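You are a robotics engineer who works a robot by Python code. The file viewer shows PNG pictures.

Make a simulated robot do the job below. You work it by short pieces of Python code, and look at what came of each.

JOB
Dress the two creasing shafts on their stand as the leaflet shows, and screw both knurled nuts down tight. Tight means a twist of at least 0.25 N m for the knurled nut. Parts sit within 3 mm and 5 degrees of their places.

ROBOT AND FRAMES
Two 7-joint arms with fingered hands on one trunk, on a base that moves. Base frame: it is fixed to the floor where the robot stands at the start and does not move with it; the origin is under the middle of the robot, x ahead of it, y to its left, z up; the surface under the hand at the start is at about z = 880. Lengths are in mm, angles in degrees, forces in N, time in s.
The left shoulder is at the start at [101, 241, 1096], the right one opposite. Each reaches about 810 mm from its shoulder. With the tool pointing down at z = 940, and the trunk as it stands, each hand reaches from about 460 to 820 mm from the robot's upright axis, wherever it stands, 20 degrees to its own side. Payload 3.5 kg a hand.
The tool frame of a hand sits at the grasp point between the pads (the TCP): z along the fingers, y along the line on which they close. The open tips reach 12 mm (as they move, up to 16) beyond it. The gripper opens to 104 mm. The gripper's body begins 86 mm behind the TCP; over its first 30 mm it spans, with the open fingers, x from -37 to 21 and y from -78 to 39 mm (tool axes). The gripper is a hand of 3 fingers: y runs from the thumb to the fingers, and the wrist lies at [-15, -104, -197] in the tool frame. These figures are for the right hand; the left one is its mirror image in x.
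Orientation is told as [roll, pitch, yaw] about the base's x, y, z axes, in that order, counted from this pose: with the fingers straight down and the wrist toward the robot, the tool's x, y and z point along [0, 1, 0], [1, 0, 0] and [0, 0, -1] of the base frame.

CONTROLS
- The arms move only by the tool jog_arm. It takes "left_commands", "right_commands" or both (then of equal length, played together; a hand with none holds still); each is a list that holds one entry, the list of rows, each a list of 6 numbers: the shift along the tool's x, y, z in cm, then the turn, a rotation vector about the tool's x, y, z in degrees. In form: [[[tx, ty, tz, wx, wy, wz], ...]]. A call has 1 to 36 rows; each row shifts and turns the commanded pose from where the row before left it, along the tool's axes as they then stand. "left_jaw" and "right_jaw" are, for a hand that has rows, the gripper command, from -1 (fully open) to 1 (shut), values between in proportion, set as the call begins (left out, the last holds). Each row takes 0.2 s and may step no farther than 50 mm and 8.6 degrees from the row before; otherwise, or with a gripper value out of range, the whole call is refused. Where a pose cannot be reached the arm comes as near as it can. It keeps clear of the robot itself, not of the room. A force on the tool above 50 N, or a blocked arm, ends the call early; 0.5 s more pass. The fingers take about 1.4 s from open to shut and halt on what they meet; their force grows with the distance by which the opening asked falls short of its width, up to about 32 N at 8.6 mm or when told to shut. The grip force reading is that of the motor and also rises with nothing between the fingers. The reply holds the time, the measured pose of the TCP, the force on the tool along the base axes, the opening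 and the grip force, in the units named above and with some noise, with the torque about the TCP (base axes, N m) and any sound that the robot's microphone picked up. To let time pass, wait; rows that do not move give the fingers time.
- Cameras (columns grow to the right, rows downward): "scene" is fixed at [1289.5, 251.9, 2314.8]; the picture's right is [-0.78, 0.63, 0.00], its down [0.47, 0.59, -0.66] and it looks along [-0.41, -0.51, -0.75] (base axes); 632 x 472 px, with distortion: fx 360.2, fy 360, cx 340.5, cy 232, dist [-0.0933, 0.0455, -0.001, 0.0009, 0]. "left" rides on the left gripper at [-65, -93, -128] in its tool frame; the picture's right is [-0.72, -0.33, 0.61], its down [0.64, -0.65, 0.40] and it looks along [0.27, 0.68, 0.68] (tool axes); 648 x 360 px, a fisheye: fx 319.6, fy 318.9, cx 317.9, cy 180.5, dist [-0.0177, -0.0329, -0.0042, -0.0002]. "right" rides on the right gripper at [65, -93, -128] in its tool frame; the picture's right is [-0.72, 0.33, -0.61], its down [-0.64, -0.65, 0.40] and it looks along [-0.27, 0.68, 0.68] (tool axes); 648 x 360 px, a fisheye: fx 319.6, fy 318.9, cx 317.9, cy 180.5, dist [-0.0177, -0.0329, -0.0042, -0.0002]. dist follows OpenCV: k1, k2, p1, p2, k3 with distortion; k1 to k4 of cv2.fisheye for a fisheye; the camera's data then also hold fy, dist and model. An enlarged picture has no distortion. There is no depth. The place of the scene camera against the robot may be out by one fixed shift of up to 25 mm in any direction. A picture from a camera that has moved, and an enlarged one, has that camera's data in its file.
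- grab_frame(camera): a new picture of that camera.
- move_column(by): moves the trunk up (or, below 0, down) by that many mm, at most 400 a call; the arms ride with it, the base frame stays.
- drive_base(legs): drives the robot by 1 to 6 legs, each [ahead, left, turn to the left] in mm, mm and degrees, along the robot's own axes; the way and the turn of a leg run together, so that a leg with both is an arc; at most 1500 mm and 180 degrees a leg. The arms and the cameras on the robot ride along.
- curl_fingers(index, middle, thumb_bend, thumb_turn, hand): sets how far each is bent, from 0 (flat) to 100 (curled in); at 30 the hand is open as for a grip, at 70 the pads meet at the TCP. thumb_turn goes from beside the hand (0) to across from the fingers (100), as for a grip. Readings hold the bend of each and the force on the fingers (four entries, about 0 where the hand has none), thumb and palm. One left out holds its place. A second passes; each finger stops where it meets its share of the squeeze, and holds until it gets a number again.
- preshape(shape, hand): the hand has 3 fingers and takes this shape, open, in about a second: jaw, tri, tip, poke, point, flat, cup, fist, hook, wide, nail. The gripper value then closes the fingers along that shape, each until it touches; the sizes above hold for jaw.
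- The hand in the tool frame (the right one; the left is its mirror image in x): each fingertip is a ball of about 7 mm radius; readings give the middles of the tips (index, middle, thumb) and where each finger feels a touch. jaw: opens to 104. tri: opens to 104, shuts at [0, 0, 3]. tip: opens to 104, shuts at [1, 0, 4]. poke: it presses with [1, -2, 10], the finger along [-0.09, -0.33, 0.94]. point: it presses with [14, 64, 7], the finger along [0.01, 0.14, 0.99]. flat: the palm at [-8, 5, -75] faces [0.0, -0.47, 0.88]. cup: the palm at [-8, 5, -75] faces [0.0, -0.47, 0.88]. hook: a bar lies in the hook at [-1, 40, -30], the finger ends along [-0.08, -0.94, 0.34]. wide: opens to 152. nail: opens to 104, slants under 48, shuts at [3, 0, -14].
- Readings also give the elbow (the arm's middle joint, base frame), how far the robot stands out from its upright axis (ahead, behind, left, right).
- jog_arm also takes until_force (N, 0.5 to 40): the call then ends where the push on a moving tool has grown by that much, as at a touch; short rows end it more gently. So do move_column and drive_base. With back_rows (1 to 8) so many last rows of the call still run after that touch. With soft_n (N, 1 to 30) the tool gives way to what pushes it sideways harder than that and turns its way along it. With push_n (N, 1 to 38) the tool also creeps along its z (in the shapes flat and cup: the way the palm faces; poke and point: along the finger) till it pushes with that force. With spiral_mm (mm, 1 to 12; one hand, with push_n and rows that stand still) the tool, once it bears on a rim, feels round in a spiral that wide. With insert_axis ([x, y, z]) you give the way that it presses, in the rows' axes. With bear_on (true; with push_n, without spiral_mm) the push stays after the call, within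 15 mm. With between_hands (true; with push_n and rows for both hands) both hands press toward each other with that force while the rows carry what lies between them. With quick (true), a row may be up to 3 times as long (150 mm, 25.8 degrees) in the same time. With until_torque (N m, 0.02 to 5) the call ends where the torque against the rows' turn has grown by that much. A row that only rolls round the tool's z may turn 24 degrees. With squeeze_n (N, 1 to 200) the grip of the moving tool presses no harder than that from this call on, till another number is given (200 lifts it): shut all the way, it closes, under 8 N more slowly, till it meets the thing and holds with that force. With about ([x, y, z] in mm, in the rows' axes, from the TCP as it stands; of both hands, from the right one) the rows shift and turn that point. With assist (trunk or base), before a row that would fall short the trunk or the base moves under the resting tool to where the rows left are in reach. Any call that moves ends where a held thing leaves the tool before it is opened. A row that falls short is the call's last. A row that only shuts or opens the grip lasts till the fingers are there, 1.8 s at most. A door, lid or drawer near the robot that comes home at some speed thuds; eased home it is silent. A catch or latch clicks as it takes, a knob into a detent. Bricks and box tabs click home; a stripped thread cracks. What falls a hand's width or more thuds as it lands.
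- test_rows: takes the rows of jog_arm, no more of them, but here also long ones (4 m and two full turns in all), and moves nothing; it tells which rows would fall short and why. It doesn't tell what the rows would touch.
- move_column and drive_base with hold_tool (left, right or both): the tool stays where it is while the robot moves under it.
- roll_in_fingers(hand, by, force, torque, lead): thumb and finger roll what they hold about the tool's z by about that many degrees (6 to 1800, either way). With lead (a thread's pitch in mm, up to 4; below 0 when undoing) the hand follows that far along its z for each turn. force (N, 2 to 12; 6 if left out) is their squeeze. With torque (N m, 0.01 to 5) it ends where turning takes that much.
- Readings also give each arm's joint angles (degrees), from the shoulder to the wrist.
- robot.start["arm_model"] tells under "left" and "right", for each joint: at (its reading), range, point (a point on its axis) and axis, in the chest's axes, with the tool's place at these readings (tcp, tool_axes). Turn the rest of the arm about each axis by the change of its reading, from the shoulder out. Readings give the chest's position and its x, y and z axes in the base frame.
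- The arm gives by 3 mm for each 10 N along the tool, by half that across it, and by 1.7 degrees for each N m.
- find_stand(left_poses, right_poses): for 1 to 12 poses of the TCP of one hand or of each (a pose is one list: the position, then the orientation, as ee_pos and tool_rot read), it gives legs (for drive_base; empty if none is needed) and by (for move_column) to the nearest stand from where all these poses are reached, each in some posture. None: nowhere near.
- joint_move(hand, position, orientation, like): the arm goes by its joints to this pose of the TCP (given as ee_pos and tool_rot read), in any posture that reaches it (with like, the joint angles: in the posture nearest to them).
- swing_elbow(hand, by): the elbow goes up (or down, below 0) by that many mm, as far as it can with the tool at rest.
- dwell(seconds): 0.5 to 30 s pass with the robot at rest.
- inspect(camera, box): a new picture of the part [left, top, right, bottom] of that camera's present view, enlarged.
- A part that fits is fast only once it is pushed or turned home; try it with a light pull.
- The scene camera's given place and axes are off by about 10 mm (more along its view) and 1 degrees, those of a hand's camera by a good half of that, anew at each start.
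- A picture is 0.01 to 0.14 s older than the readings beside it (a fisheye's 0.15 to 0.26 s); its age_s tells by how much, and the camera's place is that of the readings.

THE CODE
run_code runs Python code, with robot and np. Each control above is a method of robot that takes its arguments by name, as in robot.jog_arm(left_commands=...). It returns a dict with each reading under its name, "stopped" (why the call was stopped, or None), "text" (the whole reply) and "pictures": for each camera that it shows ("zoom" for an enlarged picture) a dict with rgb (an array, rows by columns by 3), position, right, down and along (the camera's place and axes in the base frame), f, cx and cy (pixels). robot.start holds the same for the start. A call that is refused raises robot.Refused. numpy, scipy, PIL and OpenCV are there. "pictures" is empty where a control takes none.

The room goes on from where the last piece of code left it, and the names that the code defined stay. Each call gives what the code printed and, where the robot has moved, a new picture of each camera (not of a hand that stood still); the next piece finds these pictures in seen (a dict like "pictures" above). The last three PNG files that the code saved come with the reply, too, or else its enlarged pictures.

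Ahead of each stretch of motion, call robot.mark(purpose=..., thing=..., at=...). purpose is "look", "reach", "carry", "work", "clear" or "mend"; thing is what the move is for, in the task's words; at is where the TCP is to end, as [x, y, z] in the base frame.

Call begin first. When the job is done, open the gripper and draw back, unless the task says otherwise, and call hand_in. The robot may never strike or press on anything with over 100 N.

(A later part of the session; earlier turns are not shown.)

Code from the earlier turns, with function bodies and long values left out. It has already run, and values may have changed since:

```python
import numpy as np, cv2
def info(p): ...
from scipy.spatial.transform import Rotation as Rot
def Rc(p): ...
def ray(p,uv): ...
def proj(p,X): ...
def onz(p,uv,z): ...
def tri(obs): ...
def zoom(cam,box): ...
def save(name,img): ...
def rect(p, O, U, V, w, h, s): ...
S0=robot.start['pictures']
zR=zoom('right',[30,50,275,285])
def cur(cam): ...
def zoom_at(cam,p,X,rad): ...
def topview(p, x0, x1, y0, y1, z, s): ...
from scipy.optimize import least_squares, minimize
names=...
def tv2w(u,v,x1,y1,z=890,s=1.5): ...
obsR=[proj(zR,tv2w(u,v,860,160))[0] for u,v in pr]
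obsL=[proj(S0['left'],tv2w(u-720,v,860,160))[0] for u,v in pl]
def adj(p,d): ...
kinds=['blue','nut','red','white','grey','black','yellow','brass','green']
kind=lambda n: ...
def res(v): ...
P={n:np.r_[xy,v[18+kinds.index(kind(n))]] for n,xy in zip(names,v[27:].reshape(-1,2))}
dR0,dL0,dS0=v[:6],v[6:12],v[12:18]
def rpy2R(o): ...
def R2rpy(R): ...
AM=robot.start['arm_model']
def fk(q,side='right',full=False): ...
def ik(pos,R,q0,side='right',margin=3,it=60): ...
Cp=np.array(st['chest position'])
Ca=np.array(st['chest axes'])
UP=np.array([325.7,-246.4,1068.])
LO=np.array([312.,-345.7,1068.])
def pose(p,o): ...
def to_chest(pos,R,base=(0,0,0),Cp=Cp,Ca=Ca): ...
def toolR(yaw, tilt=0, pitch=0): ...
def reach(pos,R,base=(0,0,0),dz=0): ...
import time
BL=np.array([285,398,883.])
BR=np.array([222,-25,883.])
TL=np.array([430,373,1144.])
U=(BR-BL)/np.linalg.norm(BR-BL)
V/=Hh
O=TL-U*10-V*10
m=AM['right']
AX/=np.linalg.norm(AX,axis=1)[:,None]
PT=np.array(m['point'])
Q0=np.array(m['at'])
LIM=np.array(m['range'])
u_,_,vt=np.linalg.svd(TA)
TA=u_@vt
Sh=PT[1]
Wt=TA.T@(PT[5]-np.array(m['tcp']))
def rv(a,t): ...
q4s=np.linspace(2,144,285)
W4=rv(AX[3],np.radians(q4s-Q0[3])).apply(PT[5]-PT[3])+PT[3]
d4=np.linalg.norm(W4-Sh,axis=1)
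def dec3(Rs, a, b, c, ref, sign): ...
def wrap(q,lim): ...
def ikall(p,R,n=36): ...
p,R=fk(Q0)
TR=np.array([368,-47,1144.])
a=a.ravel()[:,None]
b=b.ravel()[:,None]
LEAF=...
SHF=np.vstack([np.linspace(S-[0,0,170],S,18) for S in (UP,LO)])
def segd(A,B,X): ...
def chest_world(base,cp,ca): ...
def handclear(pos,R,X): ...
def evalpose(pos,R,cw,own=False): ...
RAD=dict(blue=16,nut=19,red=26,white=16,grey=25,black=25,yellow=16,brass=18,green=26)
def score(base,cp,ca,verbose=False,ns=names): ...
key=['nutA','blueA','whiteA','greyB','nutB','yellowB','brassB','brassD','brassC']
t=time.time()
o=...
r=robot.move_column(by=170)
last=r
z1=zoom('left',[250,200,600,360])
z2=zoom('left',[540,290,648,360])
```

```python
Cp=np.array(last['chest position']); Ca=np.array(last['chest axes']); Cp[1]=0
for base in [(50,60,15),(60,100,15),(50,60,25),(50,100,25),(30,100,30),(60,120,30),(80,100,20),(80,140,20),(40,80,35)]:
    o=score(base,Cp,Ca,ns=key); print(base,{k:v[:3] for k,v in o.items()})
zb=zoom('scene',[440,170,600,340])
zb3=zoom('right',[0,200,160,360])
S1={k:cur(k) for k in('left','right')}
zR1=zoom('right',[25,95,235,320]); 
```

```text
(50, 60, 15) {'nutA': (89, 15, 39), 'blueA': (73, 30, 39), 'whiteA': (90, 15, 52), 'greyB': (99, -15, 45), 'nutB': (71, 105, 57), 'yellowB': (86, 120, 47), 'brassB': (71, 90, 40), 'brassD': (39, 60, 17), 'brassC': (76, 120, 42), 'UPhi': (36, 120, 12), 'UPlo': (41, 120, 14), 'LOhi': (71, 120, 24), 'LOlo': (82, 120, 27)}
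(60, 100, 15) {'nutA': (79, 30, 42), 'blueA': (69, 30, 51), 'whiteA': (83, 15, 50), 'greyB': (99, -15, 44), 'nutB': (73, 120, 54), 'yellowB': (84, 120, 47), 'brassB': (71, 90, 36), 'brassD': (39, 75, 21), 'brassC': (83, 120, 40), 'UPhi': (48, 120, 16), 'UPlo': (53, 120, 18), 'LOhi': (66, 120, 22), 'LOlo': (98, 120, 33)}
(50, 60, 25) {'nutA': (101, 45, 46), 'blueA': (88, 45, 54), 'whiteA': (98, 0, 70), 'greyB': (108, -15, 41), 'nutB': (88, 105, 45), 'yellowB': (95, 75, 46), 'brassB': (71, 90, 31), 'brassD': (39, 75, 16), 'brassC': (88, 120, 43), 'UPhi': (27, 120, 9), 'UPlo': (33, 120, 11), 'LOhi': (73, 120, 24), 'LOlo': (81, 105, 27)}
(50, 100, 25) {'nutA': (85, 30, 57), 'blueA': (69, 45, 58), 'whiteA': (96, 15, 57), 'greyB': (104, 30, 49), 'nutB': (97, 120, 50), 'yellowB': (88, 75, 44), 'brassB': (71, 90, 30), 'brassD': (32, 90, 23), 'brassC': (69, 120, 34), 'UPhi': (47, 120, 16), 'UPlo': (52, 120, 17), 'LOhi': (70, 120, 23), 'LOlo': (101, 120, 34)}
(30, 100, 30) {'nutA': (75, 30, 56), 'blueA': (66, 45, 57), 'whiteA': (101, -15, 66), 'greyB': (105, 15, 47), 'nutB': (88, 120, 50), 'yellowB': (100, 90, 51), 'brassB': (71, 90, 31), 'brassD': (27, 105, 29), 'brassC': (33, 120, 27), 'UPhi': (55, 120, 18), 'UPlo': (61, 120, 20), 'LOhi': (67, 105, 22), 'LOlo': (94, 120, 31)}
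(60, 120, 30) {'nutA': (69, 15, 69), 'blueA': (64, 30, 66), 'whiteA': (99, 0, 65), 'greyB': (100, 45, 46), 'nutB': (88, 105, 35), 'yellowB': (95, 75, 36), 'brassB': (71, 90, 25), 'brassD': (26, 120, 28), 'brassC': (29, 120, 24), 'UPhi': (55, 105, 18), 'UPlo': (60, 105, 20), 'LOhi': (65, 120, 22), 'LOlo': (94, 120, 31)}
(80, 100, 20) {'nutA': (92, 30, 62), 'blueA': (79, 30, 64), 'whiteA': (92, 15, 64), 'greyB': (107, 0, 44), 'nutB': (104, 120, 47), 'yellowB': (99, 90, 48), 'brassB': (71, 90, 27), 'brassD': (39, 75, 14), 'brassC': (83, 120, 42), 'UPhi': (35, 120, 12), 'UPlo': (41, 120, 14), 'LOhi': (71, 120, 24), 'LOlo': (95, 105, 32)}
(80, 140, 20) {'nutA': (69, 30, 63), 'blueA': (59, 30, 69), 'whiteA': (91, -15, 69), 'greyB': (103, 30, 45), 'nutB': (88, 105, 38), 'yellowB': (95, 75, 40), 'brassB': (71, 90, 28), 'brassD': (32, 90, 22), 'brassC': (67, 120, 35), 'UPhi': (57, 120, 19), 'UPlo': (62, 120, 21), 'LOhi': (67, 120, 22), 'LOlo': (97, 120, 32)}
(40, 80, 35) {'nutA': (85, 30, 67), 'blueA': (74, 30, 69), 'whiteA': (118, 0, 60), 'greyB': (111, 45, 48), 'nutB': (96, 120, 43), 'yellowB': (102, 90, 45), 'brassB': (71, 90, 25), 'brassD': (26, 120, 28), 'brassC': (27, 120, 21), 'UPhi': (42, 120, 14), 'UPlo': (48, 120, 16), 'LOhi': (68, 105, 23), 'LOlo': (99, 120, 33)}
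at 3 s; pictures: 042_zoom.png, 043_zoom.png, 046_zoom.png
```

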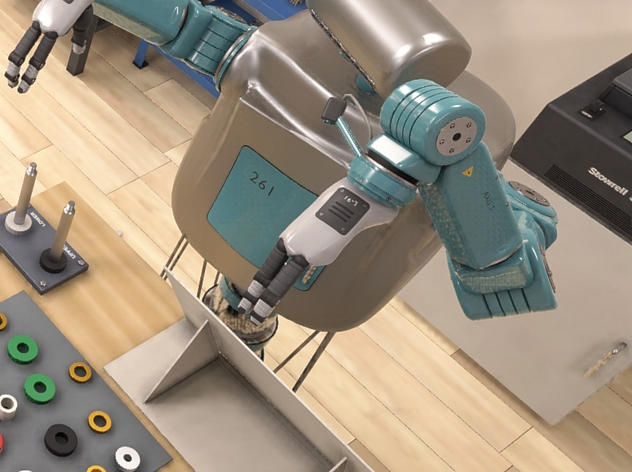

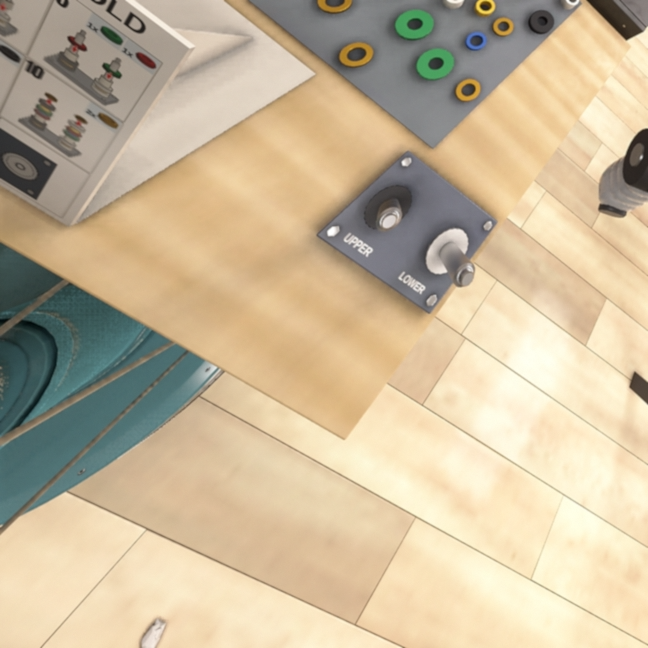

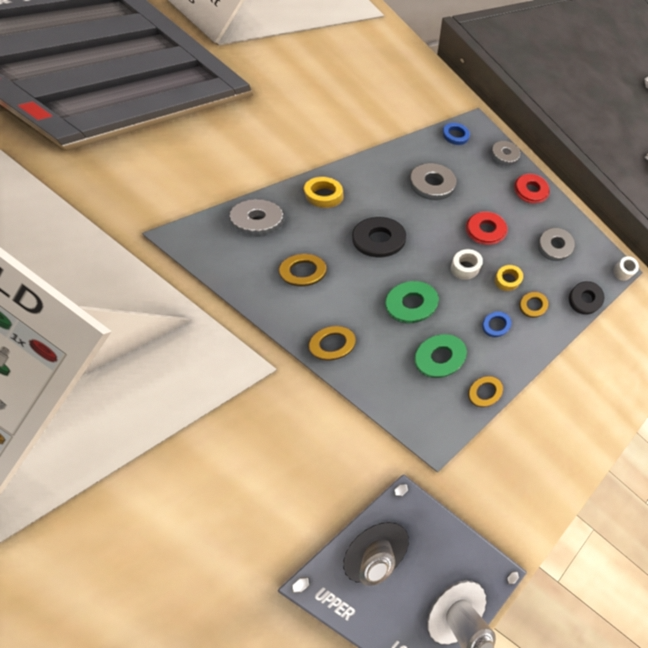

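```python
def fingerclear(n,yaw,gone=(),op=14):
    d=toolR(yaw)[:2,1]; best=99
    for sg in (1,-1):
        c=P[n][:2]+sg*d*(RAD[kind(n)]+op/2+7)
        for k in names:
            if k!=n and k not in gone: best=min(best,np.linalg.norm(c-P[k][:2])-RAD[kind(k)]-10)
    return best
def table(base,ns,cp=None,ca=None):
    cw=chest_world(base,Cp if cp is None else cp,Ca if ca is None else ca)
    for n in ns:
        pos=np.r_[P[n][:2],897] if n in P else {'UPhi':UP+[0,0,35],'UPlo':UP-[0,0,75],'LOhi':LO+[0,0,35],'LOlo':LO-[0,0,75]}[n]
        s_=''
        for y in range(-30,151,15):
            R=toolR(y); hc=handclear(pos,R,LEAF); e=evalpose(pos,R,cw)
            if e is None: continue
            rr=e[0]; i=rr[:,0].argmax()
            s_+=f" {y}:[j{rr[i,0]:.0f} c{min(rr[i,1],hc):.0f}"+(f" f{fingerclear(n,y):.0f}]" if n in P else "]")
        print(n,s_)
table((40,100,22),names+['UPhi','UPlo','LOhi','LOlo'])
```

```text
blueA  -30:[j45 c26 f20] -15:[j53 c44 f27] 0:[j57 c50 f31] 15:[j59 c59 f27] 30:[j55 c66 f27] 45:[j47 c64 f29] 60:[j30 c47 f26]
nutA  -30:[j46 c46 f21] -15:[j53 c58 f29] 0:[j55 c70 f30] 15:[j53 c80 f22] 30:[j46 c76 f13] 45:[j33 c67 f6]
redA  -30:[j49 c81 f31] -15:[j58 c91 f24] 0:[j65 c83 f21] 15:[j62 c76 f23] 30:[j56 c89 f19] 45:[j44 c100 f9] 60:[j20 c67 f1]
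whiteA  -30:[j62 c73 f18] -15:[j62 c88 f16] 0:[j58 c83 f17] 15:[j50 c91 f22] 30:[j35 c82 f28]
greyA  -30:[j49 c76 f27] -15:[j59 c72 f23] 0:[j60 c91 f23] 15:[j64 c84 f28] 30:[j71 c77 f33] 45:[j62 c52 f27] 60:[j49 c54 f23] 75:[j28 c86 f24]
greyB  -30:[j37 c84 f42] -15:[j44 c93 f34] 0:[j52 c94 f29] 15:[j52 c83 f28] 30:[j55 c73 f27] 45:[j60 c65 f30] 60:[j68 c61 f23] 75:[j62 c65 f18] 90:[j51 c78 f17] 105:[j35 c61 f21]
redB  -30:[j42 c107 f22] -15:[j46 c74 f12] 0:[j46 c94 f3] 15:[j48 c86 f-1] 30:[j52 c78 f1] 45:[j59 c70 f8] 60:[j65 c63 f16] 75:[j55 c60 f18] 90:[j48 c65 f17] 105:[j38 c91 f21]
blackA  -30:[j52 c83 f9] -15:[j53 c101 f16] 0:[j56 c89 f18] 15:[j61 c80 f24] 30:[j68 c49 f33] 45:[j62 c25 f27] 60:[j51 c40 f23] 75:[j33 c71 f24]
yellowA  -30:[j37 c95 f9] -15:[j36 c82 f17] 0:[j37 c92 f16] 15:[j40 c87 f12] 30:[j45 c81 f11] 45:[j51 c102 f3] 60:[j59 c38 f-3] 75:[j56 c42 f-7] 90:[j45 c52 f-7] 105:[j38 c69 f-2] 120:[j30 c87 f-2] 135:[j25 c98 f3] 150:[j16 c73 f9]
whiteB  -30:[j33 c88 f9] -15:[j31 c93 f7] 0:[j31 c88 f1] 15:[j33 c78 f-1] 30:[j37 c93 f-0] 45:[j43 c93 f4] 60:[j50 c89 f11] 75:[j58 c55 f8] 90:[j53 c61 f2] 105:[j43 c58 f-2] 120:[j36 c80 f-2] 135:[j30 c100 f3] 150:[j25 c95 f9]
brassA  -30:[j36 c94 f-2] -15:[j36 c82 f-3] 0:[j38 c76 f1] 15:[j42 c89 f8] 30:[j47 c82 f13] 45:[j55 c79 f5] 60:[j61 c26 f-3] 75:[j50 c28 f-7] 90:[j44 c61 f-7] 105:[j36 c78 f-1] 120:[j28 c90 f6] 135:[j20 c100 f3] 150:[j13 c77 f-2]
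yellowB  -30:[j29 c51 f6] -15:[j31 c49 f3] 0:[j35 c51 f4] 15:[j33 c56 f8] 30:[j35 c68 f14] 45:[j38 c80 f22] 60:[j43 c81 f16] 75:[j49 c82 f12] 90:[j57 c78 f12] 105:[j55 c81 f14] 120:[j46 c78 f19] 135:[j39 c64 f12] 150:[j32 c50 f6]
blackB  -30:[j29 c54 f12] -15:[j29 c48 f9] 0:[j27 c52 f11] 15:[j27 c63 f17] 30:[j30 c65 f26] 45:[j34 c73 f21] 60:[j39 c92 f18] 75:[j46 c90 f13] 90:[j54 c83 f12] 105:[j52 c55 f16] 120:[j46 c82 f23] 135:[j38 c101 f19] 150:[j32 c89 f12]
blueB  -30:[j24 c66 f-2] -15:[j24 c51 f-3] 0:[j25 c56 f0] 15:[j29 c38 f7] 30:[j34 c29 f11] 45:[j40 c25 f13] 60:[j47 c74 f18] 75:[j55 c27 f25] 90:[j47 c57 f25] 105:[j42 c60 f17] 120:[j37 c91 f9] 135:[j33 c105 f2] 150:[j27 c106 f-2]
greenA  -30:[j19 c32 f13] -15:[j16 c36 f7] 0:[j16 c50 f7] 15:[j18 c57 f13] 30:[j21 c52 f13] 45:[j26 c68 f5] 60:[j32 c75 f0] 75:[j38 c84 f1] 90:[j45 c92 f8] 105:[j52 c61 f17] 120:[j43 c70 f27] 135:[j40 c91 f21] 150:[j35 c91 f13]
greenB  -30:[j11 c42 f4] -15:[j11 c23 f3] 0:[j12 c8 f7] 15:[j15 c1 f15] 30:[j19 c3 f13] 45:[j25 c6 f5] 60:[j31 c0 f0] 75:[j37 c-0 f1] 90:[j43 c53 f1] 105:[j48 c62 f6] 120:[j43 c71 f15] 135:[j40 c109 f11] 150:[j35 c111 f4]
nutB  -30:[j22 c2 f7] -15:[j27 c-0 f3] 0:[j24 c4 f4] 15:[j23 c13 f9] 30:[j23 c25 f16] 45:[j25 c39 f18] 60:[j29 c29 f13] 75:[j35 c38 f11] 90:[j41 c61 f13] 105:[j48 c88 f18] 120:[j52 c91 f22] 135:[j47 c84 f14] 150:[j41 c74 f7]
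brassB  -30:[j21 c-5 f11] -15:[j17 c-7 f9] 0:[j14 c-3 f10] 15:[j14 c5 f15] 30:[j15 c1 f22] 45:[j18 c4 f18] 60:[j23 c30 f13] 75:[j29 c58 f11] 90:[j35 c71 f13] 105:[j41 c63 f18] 120:[j48 c54 f23] 135:[j45 c45 f16] 150:[j42 c37 f11]
brassC  -30:[j13 c2 f26] -15:[j14 c-8 f35] 0:[j16 c-17 f35] 15:[j20 c-6 f29] 30:[j26 c-16 f20] 45:[j32 c-28 f12] 60:[j38 c-34 f5] 75:[j37 c-17 f1] 90:[j39 c9 f1] 105:[j42 c62 f4] 120:[j38 c71 f10] 135:[j37 c105 f18] 150:[j32 c117 f26]
brassD  -30:[j6 c-33 f14] -15:[j4 c-32 f12] 0:[j3 c-15 f14] 15:[j4 c13 f19] 30:[j7 c14 f26] 45:[j11 c31 f33] 60:[j15 c32 f31] 75:[j21 c39 f33] 90:[j26 c32 f37] 105:[j32 c27 f33] 120:[j37 c26 f25] 135:[j41 c28 f18] 150:[j41 c34 f14]
UPhi  45:[j2 c154] 60:[j7 c146] 75:[j11 c147] 90:[j14 c147] 105:[j16 c149] 120:[j17 c143] 135:[j17 c132] 150:[j16 c98]
UPlo  45:[j4 c75] 60:[j9 c67] 75:[j13 c58] 90:[j16 c68] 105:[j18 c76] 120:[j19 c88] 135:[j19 c103] 150:[j18 c103]
LOhi  0:[j6 c183] 15:[j12 c176] 30:[j14 c176] 45:[j10 c175] 60:[j6 c173] 75:[j10 c165] 90:[j16 c168] 105:[j22 c171] 120:[j23 c165] 135:[j22 c142] 150:[j24 c133]
LOlo  -15:[j2 c103] 0:[j8 c103] 15:[j14 c103] 30:[j19 c102] 45:[j17 c100] 60:[j13 c96] 75:[j14 c102] 90:[j21 c102] 105:[j29 c103] 120:[j32 c103] 135:[j34 c103] 150:[j32 c103]
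at 3 s; pictures: none, as the robot has not moved
```

```python
for i in range(3):
    p=cur('right'); print(p['position'],p['right'],p['along'])
t=time.time()
VIEWS=[]  # (cam, name, picture)
def snap(cam,ns,rad=32):
    p=cur(cam); out={}
    for n in ns:
        X=P[n] if n in P else {'UP':UP,'LO':LO}[n]
        uv=proj(p,X)[0]
        if not(5<uv[0]<643 and 3<uv[1]<357): continue
        try: out[n]=zoom_at(cam,p,X,rad)
        except robot.Refused as e: print(n,e)
    return out
V1R=snap('right',names+['UP']); V1L=snap('left',names)
print(time.time()-t,len(V1R),len(V1L),[round(v['f']) for v in V1R.values()])
def vview(p,X,half,px=300):
    # upright view of the point X, half mm to each side
    d=np.array(X,float)-p['position']; d/=np.linalg.norm(d); u=np.cross(d,[0,0,1.]); u/=np.linalg.norm(u); v=np.cross(d,u)
    return rect(p,np.array(X)-half*u-half*v,u,v,2*half,2*half,px/(2*half))[:px,:px]
def sheet(ims,cols):
    h=max(i.shape[0] for i in ims); w=max(i.shape[1] for i in ims)
    out=np.zeros((h*((len(ims)+cols-1)//cols),w*cols,3),np.uint8)
    for k,i in enumerate(ims): out[k//cols*h:k//cols*h+i.shape[0],k%cols*w:k%cols*w+i.shape[1]]=i
    return out
save('a.png',sheet([vview(adj(V1R[n],dR0),P[n]-[0,0,5],36,250) for n in names if n in V1R],5))
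```

```text
[ 363.3 -204.9 1556.1] [ 0.3261 -0.7197  0.613 ] [ 0.6838 -0.2682 -0.6786]
[ 363.3 -204.9 1556.1] [ 0.3261 -0.7197  0.613 ] [ 0.6838 -0.2682 -0.6786]
[ 363.3 -204.9 1556.1] [ 0.3261 -0.7197  0.613 ] [ 0.6838 -0.2682 -0.6786]
38.579991579055786 20 20 [2417, 2417, 2417, 2417, 2417, 2417, 2417, 2417, 2417, 2417, 2417, 2351, 2417, 2417, 2417, 2417, 1979, 2136, 2417, 2014]
at 3 s; pictures: a.png
```

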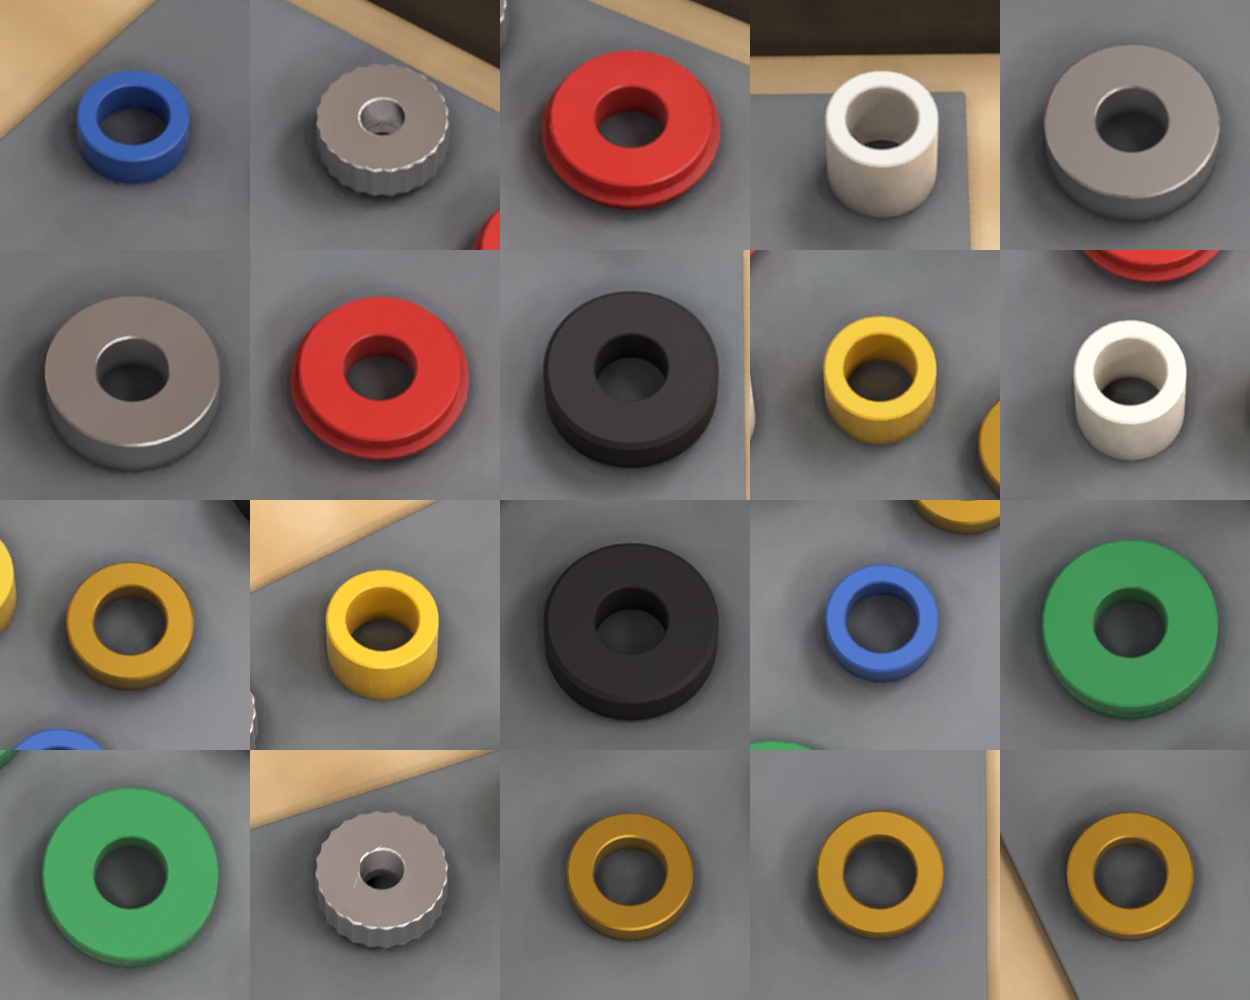

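```python
from scipy import ndimage as ndi
RO=dict(blue=16,nut=18.5,red=23,white=16,grey=25,black=25,yellow=16,brass=18,green=25)
RI=dict(blue=10.6,nut=6.4,red=10.6,white=10.6,grey=10.6,black=10.6,yellow=10.6,brass=10.6,green=10.6)
def fitring(p,X,ro,ri,search=7,s=8,useo=True,O=None,U=None,V=None,show=False,amask=None):
    X=np.array(X,float); U=np.array([1.,0,0]) if U is None else U; V=np.array([0,1.,0]) if V is None else V
    h=ro+search+4; im=rect(p,X-h*U-h*V,U,V,2*h,2*h,s).astype(np.float32)
    g=cv2.GaussianBlur(np.sqrt(np.clip(im,0,255)),(0,0),1.5); gx=cv2.Sobel(g,cv2.CV_32F,1,0)/8; gy=cv2.Sobel(g,cv2.CV_32F,0,1)/8
    th=np.linspace(0,2*np.pi,120,endpoint=False)
    if amask is not None: th=th[amask(th)]
    c,sn=np.cos(th),np.sin(th)
    def grad(x,y,c,sn):
        mx=((x+h)*s).astype(np.float32); my=((y+h)*s).astype(np.float32)
        a=cv2.remap(gx,mx,my,cv2.INTER_LINEAR); b=cv2.remap(gy,mx,my,cv2.INTER_LINEAR)
        return np.linalg.norm(a*c[...,None]+b*sn[...,None],axis=-1)
    gs=np.arange(-search,search+.01,.3); dx,dy=[a.ravel()[:,None] for a in np.meshgrid(gs,gs)]
    rs=[ri,ro] if useo else [ri]
    sc=sum(np.sqrt(grad(dx+r*c,dy+r*sn,np.broadcast_to(c,(len(dx),len(c))),np.broadcast_to(sn,(len(dx),len(c))))).mean(1) for r in rs)
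    k=sc.argmax(); cen=np.array([dx[k,0],dy[k,0]]); rad=list(rs)
    for w in (1.0,.6):
        pts=[]
        for j,r in enumerate(rad):
            dr=np.arange(-w,w+.01,.05)[:,None]; rr=r+dr
            G=grad(cen[0]+rr*c,cen[1]+rr*sn,np.broadcast_to(c,(len(dr),len(c))),np.broadcast_to(sn,(len(dr),len(c))))
            i=G.argmax(0); ok=(i>0)&(i<len(dr)-1); r_=rr[i,0]
            pts.append(np.c_[cen[0]+r_*c,cen[1]+r_*sn][ok])
        f=lambda v:np.concatenate([np.linalg.norm(q-v[:2],axis=1)-v[2+j] for j,q in enumerate(pts)])
        o=least_squares(f,np.r_[cen,rad],loss='soft_l1',f_scale=.15); cen=o.x[:2]; rad=list(o.x[2:])
    C=X+cen[0]*U+cen[1]*V; rms=np.median(np.abs(o.fun))
    vis=None
    if show:
        vis=np.clip(im,0,255).astype(np.uint8).copy()
        for r in rad: cv2.circle(vis,tuple(np.round((cen+h)*s*16).astype(int).tolist()),int(r*s*16),(255,0,255),1,cv2.LINE_AA,4)
    return C,np.array(rad),rms,vis
OBS=[]
def addobs(cam,V,d,tag,show=False):
    ims=[]
    for n,p in V.items():
        if n not in P: continue
        q=adj(p,d) if d is not None else p
        C,rad,rms,vis=fitring(q,P[n],RO[kind(n)],RI[kind(n)],show=show)
        lite={k:v for k,v in p.items() if k!='rgb'}
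        OBS.append(dict(cam=cam,n=n,p=lite,uv=proj(q,C)[0],tag=tag,rad=rad,z=P[n][2],rms=rms))
        print(n,(C-P[n])[:2].round(1),rad.round(2),round(rms,2),end=' | ')
        if show: ims.append(cv2.resize(vis,(250,250),interpolation=cv2.INTER_AREA))
    print()
    return ims
ims=addobs('right',V1R,dR0,'R1',True); save('a.png',sheet(ims,5))
ims=addobs('left',V1L,dL0,'L1',True)
robot.mark(purpose='reach',thing='brass washer (drive to the stand that reaches the mat and both shafts)',at=[564,21,1426])
r=robot.drive_base(legs=[[58,92,22]]); print(r['text']); last=r
```

```text
blueA [ 1.1 -1.9] [10.4  16.08] 0.05 | nutA [ 0.2 -2.2] [ 6.27 18.88] 0.08 | redA [ 0.1 -1.6] [10.38 23.14] 0.06 | whiteA [-1.  -1.7] [10.39 16.13] 0.05 | greyA [-0.8 -2. ] [10.4  24.97] 0.1 | greyB [ 0.2 -2.3] [10.41 25.  ] 0.08 | redB [ 0.4 -1.2] [10.41 23.15] 0.05 | blackA [-0.5 -1.6] [10.62 25.1 ] 0.13 | yellowA [ 0.6 -1.2] [10.44 16.14] 0.05 | whiteB [-0.3 -1.6] [10.41 16.1 ] 0.05 | brassA [-0.5 -1.4] [10.56 17.97] 0.09 | yellowB [ 1.2 -1.7] [10.43 16.13] 0.05 | blackB [ 0.4 -1.9] [10.6  25.07] 0.1 | blueB [ 1.1 -1.9] [10.56 15.91] 0.1 | greenA [ 0.3 -1.7] [10.51 24.98] 0.1 | greenB [ 0.3 -1.6] [10.57 24.95] 0.11 | nutB [ 1.3 -1.5] [ 6.27 18.79] 0.1 | brassB [ 0.7 -1.3] [10.49 18.02] 0.05 | brassC [-0.2 -1.4] [10.73 17.77] 0.13 | brassD [ 0.8 -1.3] [10.51 18.01] 0.07 | 
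blueA [-3.2 -0.3] [10.5  15.96] 0.1 | nutA [-3.9 -0.2] [ 6.37 18.62] 0.1 | redA [-4.  -0.1] [10.57 22.92] 0.13 | whiteA [-4.8  0.7] [10.39 16.08] 0.05 | greyA [-4.2 -0. ] [10.79 24.56] 0.04 | greyB [-3.8 -0.2] [10.45 24.92] 0.09 | redB [-3.2 -0.1] [10.73 22.77] 0.1 | blackA [-3.9  0.4] [10.44 25.05] 0.18 | yellowA [-3.  -0.5] [10.53 15.78] 0.15 | whiteB [-3.9 -0.1] [10.41 16.09] 0.04 | brassA [-3.7 -0.3] [10.88 17.53] 0.04 | yellowB [-3.  -0.6] [10.45 16.11] 0.04 | blackB [-3.5 -0.5] [10.63 25.08] 0.1 | blueB [-2.5 -1.2] [10.77 15.64] 0.09 | greenA [-3.3 -0.8] [10.71 24.71] 0.09 | greenB [-3.2 -0.8] [10.66 24.72] 0.14 | nutB [-2.8 -0.4] [ 6.36 18.71] 0.06 | brassB [-3.1 -0.5] [10.68 17.64] 0.14 | brassC [-3.4 -0.8] [10.9  17.59] 0.04 | brassD [-2.8 -0.6] [10.66 17.88] 0.21 | 
time_s: 4.5
left_ee_pos: [481.7, 422.0, 1438.2]
left_tool_rot: [-0.3, -0.1, 21.5]
left_ft_force: [-0.6, -0.2, 0.7]
left_wrist_torque: [0.01, -0.02, 0.01]
left_width: 103.9
left_finger_force: 0.1
left_shape: jaw
left_bend: [30.0, 30.0, 30.0, 97.0]
left_finger forces: [0.0, 0.0, 0.0, 0.0, 0.1, 0.1]
left_fingertips: [[-5.9, 58.2, 2.9], [10.4, 59.4, 4.2], [0.9, -58.5, 2.7]]
left_joint angles: [121.2, 11.9, -49.5, 58.6, 58.8, -115.1, 35.7]
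left_elbow: [224.0, 476.3, 1418.1]
right_ee_pos: [563.2, 18.9, 1429.1]
right_tool_rot: [0.1, 0.0, 21.8]
right_ft_force: [0.0, 1.0, -0.2]
right_wrist_torque: [0.0, 0.01, -0.02]
right_width: 103.6
right_finger_force: 0.2
right_shape: jaw
right_bend: [30.0, 30.0, 30.0, 97.0]
right_finger forces: [0.0, 0.0, 0.0, 0.1, 0.0, 0.0]
right_fingertips: [[5.6, 57.7, 3.2], [-10.8, 59.3, 4.6], [0.5, -58.5, 2.1]]
right_joint angles: [125.9, 41.8, -60.3, 84.0, 82.3, -115.1, 39.4]
right_elbow: [428.7, -205.6, 1404.3]
trunk travel left (down, up): [-363.0, 391.0]
robot x, y, heading: [36.8, 98.7, 21.8]
stands out: [606.0, 240.0, 360.0, 498.0]
chest position: [66.5, 112.1, 1267.9]
chest axes: [[0.9261, 0.3682, -0.0829], [-0.3695, 0.9292, -0.0005], [0.0768, 0.031, 0.9966]]
at 5 s; pictures: scene, right, left, a.png
```

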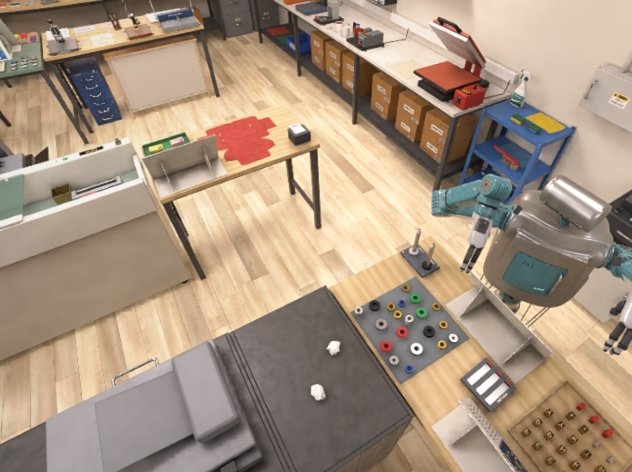

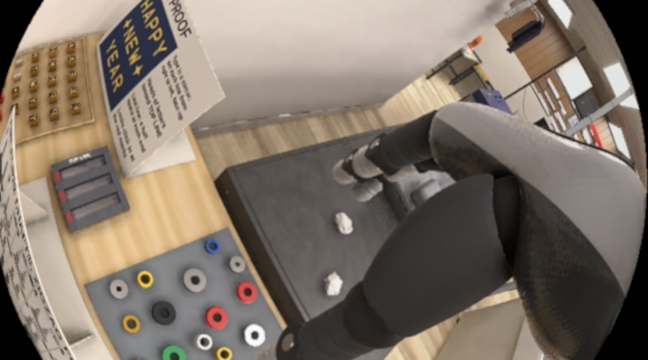

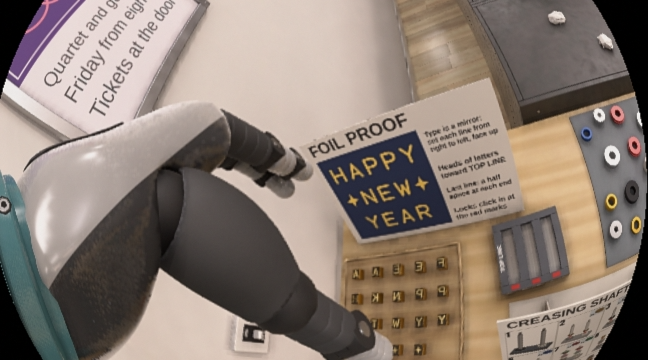

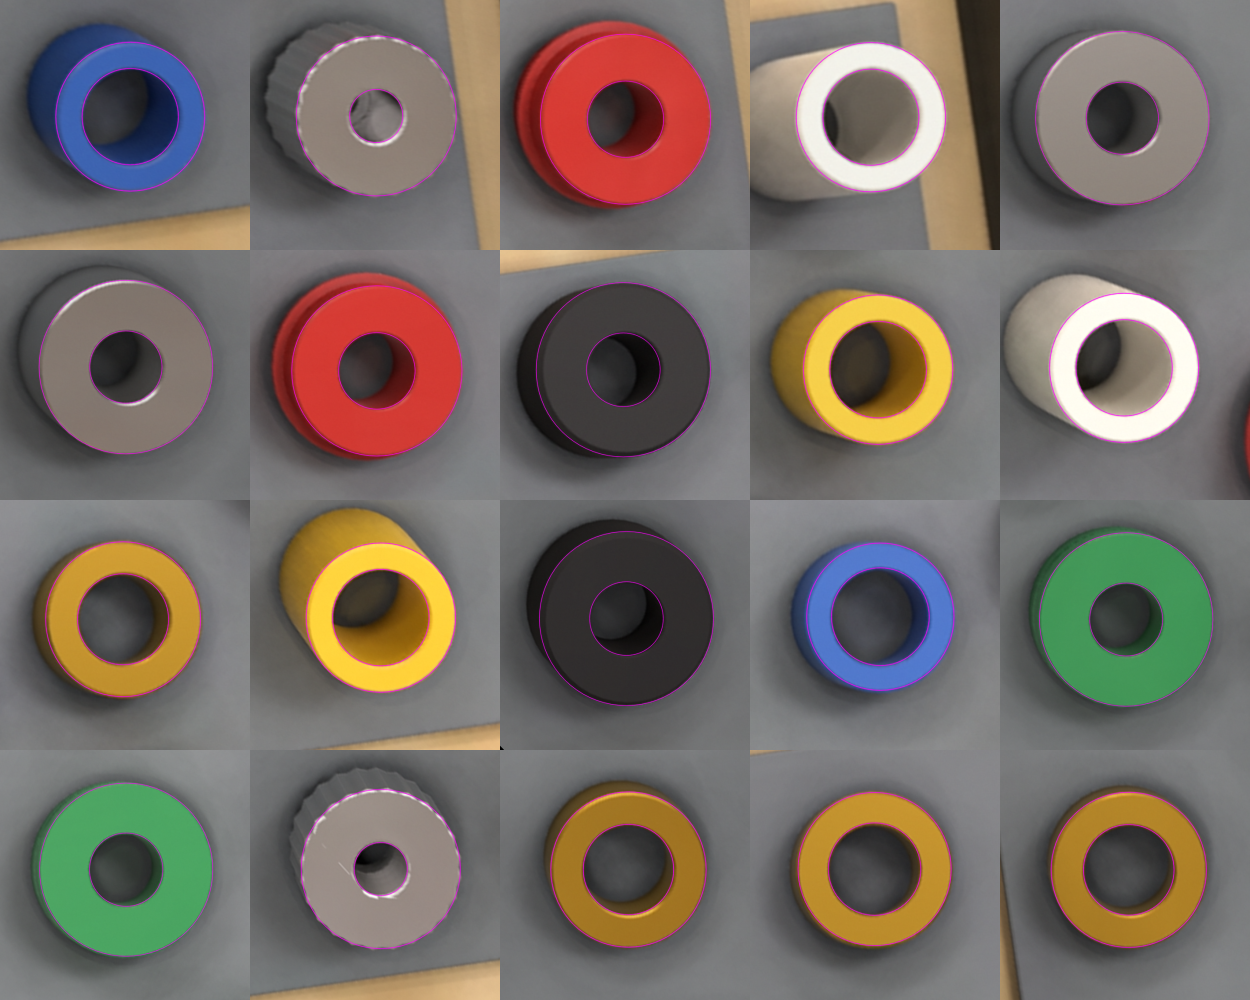

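```python
def cadj(p,d):
    q=dict(p); R=Rc(p).T; u_,_,vt=np.linalg.svd(R); R=u_@vt
    q['position']=p['position']+R@d[:3]; R=R@Rot.from_rotvec(np.radians(d[3:6])).as_matrix()
    q['right'],q['down'],q['along']=R[:,0],R[:,1],R[:,2]; return q
def w2c(p,d): return np.r_[Rc(p)@d[:3],Rc(p)@d[3:]]
CAL={'right':w2c(S0['right'],dR0),'left':w2c(S0['left'],dL0),'scene':w2c(S0['scene'],dS0)}
lite=lambda p:{k:v for k,v in p.items() if k!='rgb'}
def addobs(cam,V,tag,show=False,search=7,quiet=False):
    ims=[]
    for n,p in V.items():
        if n not in P: continue
        q=cadj(p,CAL[cam])
        C,rad,rms,vis=fitring(q,P[n],RO[kind(n)],RI[kind(n)],show=show,search=search)
        ok=rms<.2 and abs(rad[0]-RI[kind(n)])<.6 and abs(rad[1]-RO[kind(n)])<.8
        if ok: OBS.append(dict(cam=cam,n=n,p=lite(p),uv=proj(q,C)[0],tag=tag,rad=rad,z=P[n][2],rms=rms))
        if not quiet: print(n,(C-P[n])[:2].round(1),rad.round(2),round(rms,2),'' if ok else 'BAD',end=' | ')
        if show: ims.append(cv2.resize(vis,(250,250),interpolation=cv2.INTER_AREA))
    print()
    return ims
V2R=snap('right',names); V2L=snap('left',names)
ims=addobs('right',V2R,'R2',True)+addobs('left',V2L,'L2',True); save('a.png',sheet(ims,6))
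VS={}
for b in [[350,285,430,345],[370,325,450,385],[400,295,475,355]]:
    z=zoom('scene',b)
    for n in names:
        uv=proj(cadj(z,CAL['scene']),P[n])[0]
        if 60<uv[0]<570 and 60<uv[1]<410: VS[n]=z
ims=addobs('scene',VS,'S',True); save('b.png',sheet(ims,6))
```

```text
blueA [-1.  -4.1] [10.45 16.03] 0.05  | nutA [-1.8 -4.2] [ 6.3  18.71] 0.1  | redA [-2.1 -4. ] [10.55 23.03] 0.12  | whiteA [ 4.4 -6.4] [10.7  15.79] 0.27 BAD | greyA [-2.5 -3.9] [10.7  24.67] 0.05  | greyB [-1.7 -3.7] [10.43 24.94] 0.09  | redB [-1.5 -3.5] [10.64 22.87] 0.12  | yellowA [-1.5 -3.8] [10.56 15.86] 0.11  | whiteB [-2.2 -3.3] [10.42 16.13] 0.05  | yellowB [-0.7 -3.5] [10.42 16.12] 0.04  | blackB [-1.5 -3.4] [10.67 25.08] 0.1  | greenA [-1.7 -3.5] [10.66 24.82] 0.1  | nutB [-0.3 -3.2] [ 6.33 18.7 ] 0.1  | brassB [-1.  -3.1] [10.63 17.72] 0.14  | 
blueA [-1.8 -4.5] [10.73 15.59] 0.11  | nutA [-2.3 -4. ] [ 6.54 18.53] 0.05  | redA [-1.9 -4.3] [10.81 22.61] 0.05  | greyB [-1.9 -4.3] [10.83 24.6 ] 0.05  | redB [-1.1 -4.6] [10.42 22.85] 0.17  | yellowB [-1.5 -5.4] [10.43 15.96] 0.1  | blackB [-1.1 -4.9] [10.13 24.86] 0.22 BAD | nutB [-1.6 -5.2] [ 6.45 18.6 ] 0.05  | brassB [-1.6 -5.4] [10.48 17.82] 0.14  | 
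whiteA [-0.8  0.1] [10.34 16.08] 0.09  | greyA [-0.1  0.3] [10.35 25.02] 0.1  | redB [-0.8  0.4] [10.45 23.15] 0.1  | blackA [-0.2  0.5] [10.53 25.11] 0.17  | yellowA [-0.8  0.1] [10.32 16.11] 0.06  | whiteB [-0.5  0.3] [10.39 16.13] 0.1  | brassA [-0.9  0.3] [10.38 17.99] 0.09  | blueB [-0.1 -0.4] [10.38 15.98] 0.1  | greenA [-0.3  0.3] [10.38 25.09] 0.1  | greenB [-0.1  0.2] [10.32 25.08] 0.1  | blueA [-0.6  0.3] [10.48 15.98] 0.1  | nutA [-0.5  0.2] [ 6.12 18.73] 0.14  | redA [-0.9  0.3] [10.45 23.04] 0.13  | greyB [0.3 0.5] [10.45 24.99] 0.1  | yellowB [-0.8  0.3] [10.32 16.12] 0.06  | blackB [-0.1  0.5] [10.53 25.15] 0.15  | nutB [-0.2  0.7] [ 6.28 18.74] 0.1  | brassB [-0.5  0.6] [10.39 17.98] 0.1  | brassD [-0.   0.4] [10.34 18.12] 0.11  |
at 5 s; pictures: a.png, b.png
```

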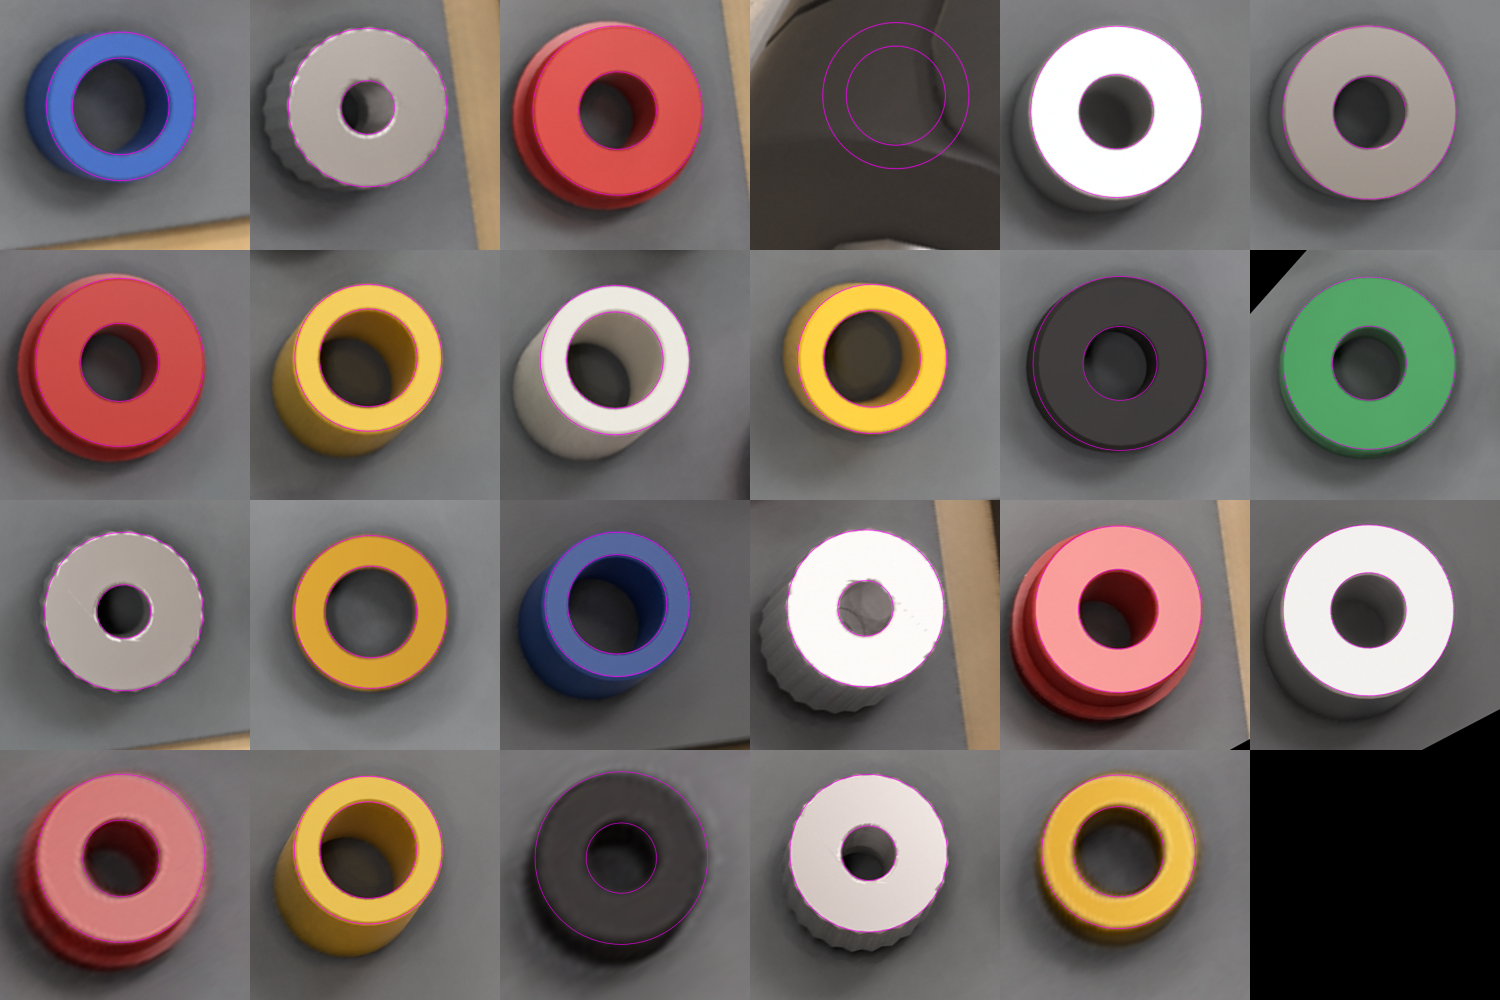

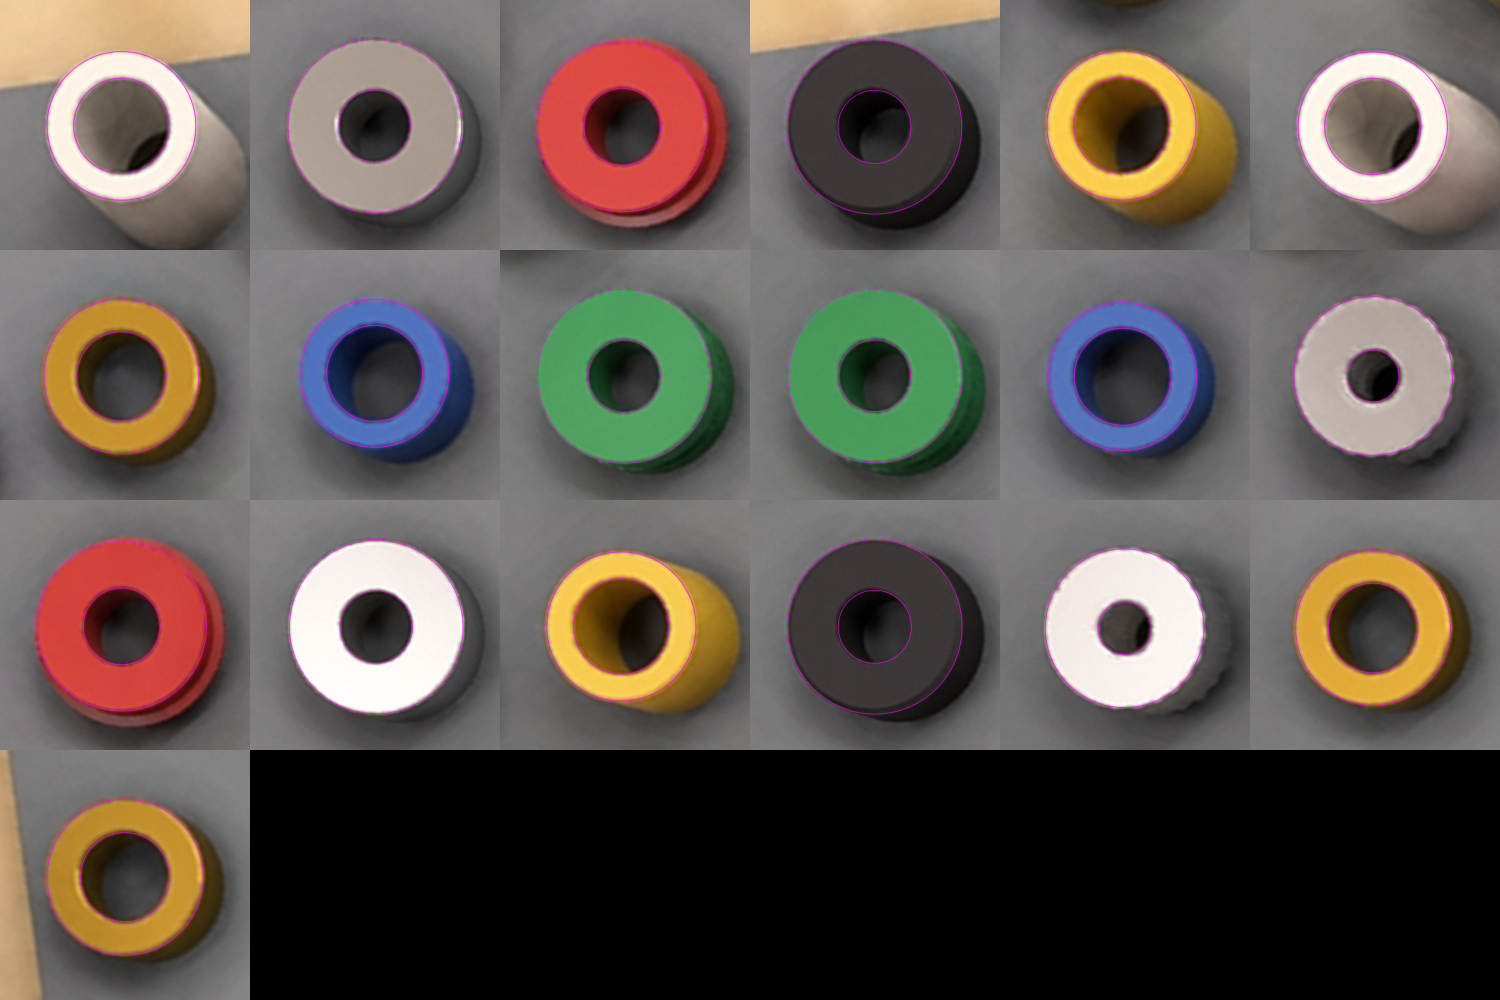

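```python
for n,uv in zip(names,obsR): OBS.append(dict(cam='right',n=n,p=lite(zR),uv=uv,tag='R0',sig=.7))
for n,uv in zip(names,obsL): OBS.append(dict(cam='left',n=n,p=lite(S0['left']),uv=uv,tag='L0',sig=.7))
PRE=['R0','L0','R1','L1']
EXTRA=[]
def bundle(odo=(2,.2),tsig=(.4,.05),verbose=True):
    global CAL,TAGD,ODO
    tags=sorted({o['tag'] for o in OBS if o['cam']!='scene'}); pts=[k for k in ('UP','LO') if any(o['n']==k for o in OBS)]
    nt=len(tags); 
    G={}
    for o in OBS: G.setdefault(o['tag'],[]).append(o)
    for o in OBS:
        if 'dc' not in o: o['dc']=Rc(o['p'])@ray(o['p'],o['uv'])[0]
    def unpack(v):
        cal={'right':v[:6],'left':v[6:12],'scene':v[12:18]}; h=dict(zip(kinds,v[18:27])); xy=v[27:67].reshape(-1,2)
        X={n:np.r_[xy[i],h[kind(n)]] for i,n in enumerate(names)}
        od=v[67:70]; td=dict(zip(tags,v[70:70+6*nt].reshape(-1,6)))
        for j,k in enumerate(pts): X[k]=v[70+6*nt+3*j:73+6*nt+3*j]
        return cal,X,od,td
    def res(v,split=False):
        cal,X,od,td=unpack(v); r=[]; per={}
        for tg,os_ in G.items():
            cam=os_[0]['cam']; q=cadj(os_[0]['p'],cal[cam]+(td[tg] if tg in td else 0))
            Xs=np.array([X[o['n']] for o in os_])
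            if tg in PRE: Xs=Rot.from_euler('z',od[2],degrees=True).apply(Xs)+[od[0],od[1],0]
            c=(Xs-q['position'])@Rc(q).T; D=np.array([o['dc'] for o in os_]); e=np.cross(c,D)
            per[tg]=np.sqrt((e**2).sum(1).mean())
            r.append((e/np.array([o.get('sig',.25) for o in os_])[:,None]).ravel())
        r+=[cal['right']/[3,3,3,.35,.35,.35],cal['left']/[3,3,3,.35,.35,.35],cal['scene']/[15,15,15,1,1,1],od/[odo[0],odo[0],odo[1]]]
        r+=[td[t]/np.repeat(tsig,3) for t in tags]
        for f in EXTRA: r.append(np.atleast_1d(f(cal,X)))
        return per if split else np.concatenate(r)
    v0=np.r_[CAL['right'],CAL['left'],CAL['scene'],[P[k+'A'][2] for k in kinds],np.array([P[n][:2] for n in names]).ravel(),np.zeros(3+6*nt),np.array([{'UP':UP,'LO':LO}[k] for k in pts]).ravel()]
    o=least_squares(res,v0,loss='soft_l1',f_scale=2); CAL,X,ODO,TAGD=unpack(o.x)
    sd=np.sqrt(np.diag(np.linalg.inv(o.jac.T@o.jac)))
    for n in names: P[n]=X[n]
    if 'UP' in X: UP[:]=X['UP']
    if 'LO' in X: LO[:]=X['LO']
    if verbose:
        print('cost',round(o.cost,1),{k:round(e,2) for k,e in res(o.x,True).items()})
        for k in CAL: print(k,CAL[k].round(2))
        print('sd right',sd[:6].round(2),'sd h',sd[18].round(2),'sd xy',sd[27:29].round(2),'odo',ODO.round(2))
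        print({k:round(float(X[k+'A'][2]),1) for k in kinds}); print({t:d.round(2).tolist() for t,d in TAGD.items()})
        print({n:P[n][:2].round(1).tolist() for n in names},UP.round(1),LO.round(1))
bundle()
```

```text
cost 33.6 {'R1': np.float64(0.1), 'L1': np.float64(0.11), 'R2': np.float64(0.12), 'L2': np.float64(0.14), 'S': np.float64(0.08), 'R0': np.float64(0.57), 'L0': np.float64(0.63)}
right [ 0.15  0.95  4.78  0.08 -0.06 -0.19]
left [-1.58  0.68 -3.37  0.54  0.61 -0.01]
scene [  8.82  12.25 -16.89  -0.12   0.39   0.03]
sd right [2.21 2.22 2.69 0.16 0.14 0.16] sd h 3.44 sd xy [2.94 2.75] odo [0.3 0.7 0. ]
{'blue': 905.0, 'nut': 910.6, 'red': 907.2, 'white': 923.2, 'grey': 909.2, 'black': 908.3, 'yellow': 913.2, 'brass': 902.8, 'green': 907.0}
{'L0': [0.18, 0.06, -0.44, -0.03, 0.08, -0.01], 'L1': [-0.13, -0.17, 0.24, 0.01, -0.05, -0.05], 'L2': [-0.07, 0.11, 0.1, 0.03, -0.01, 0.06], 'R0': [0.16, 0.02, 0.11, -0.03, 0.03, 0.05], 'R1': [-0.36, -0.04, 0.02, 0.0, -0.04, -0.01], 'R2': [0.19, 0.04, -0.06, 0.03, 0.01, -0.05]}
{'blueA': [755.3, 51.1], 'nutA': [779.4, -11.9], 'redA': [761.3, -75.8], 'whiteA': [746.7, -266.3], 'greyA': [709.6, -161.1], 'greyB': [673.3, 12.2], 'redB': [665.4, -78.3], 'blackA': [668.9, -247.6], 'yellowA': [624.0, -147.9], 'whiteB': [604.3, -98.8], 'brassA': [615.8, -197.0], 'yellowB': [580.2, 68.4], 'blackB': [574.4, -7.1], 'blueB': [566.1, -179.1], 'greenA': [533.7, -89.5], 'greenB': [501.2, -157.6], 'nutB': [520.2, 79.2], 'brassB': [501.8, 10.5], 'brassC': [494.4, -225.0], 'brassD': [457.7, -68.2]} [ 325.7 -246.4 1068. ] [ 312.  -345.7 1068. ]
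at 5 s; pictures: none, as the robot has not moved
```

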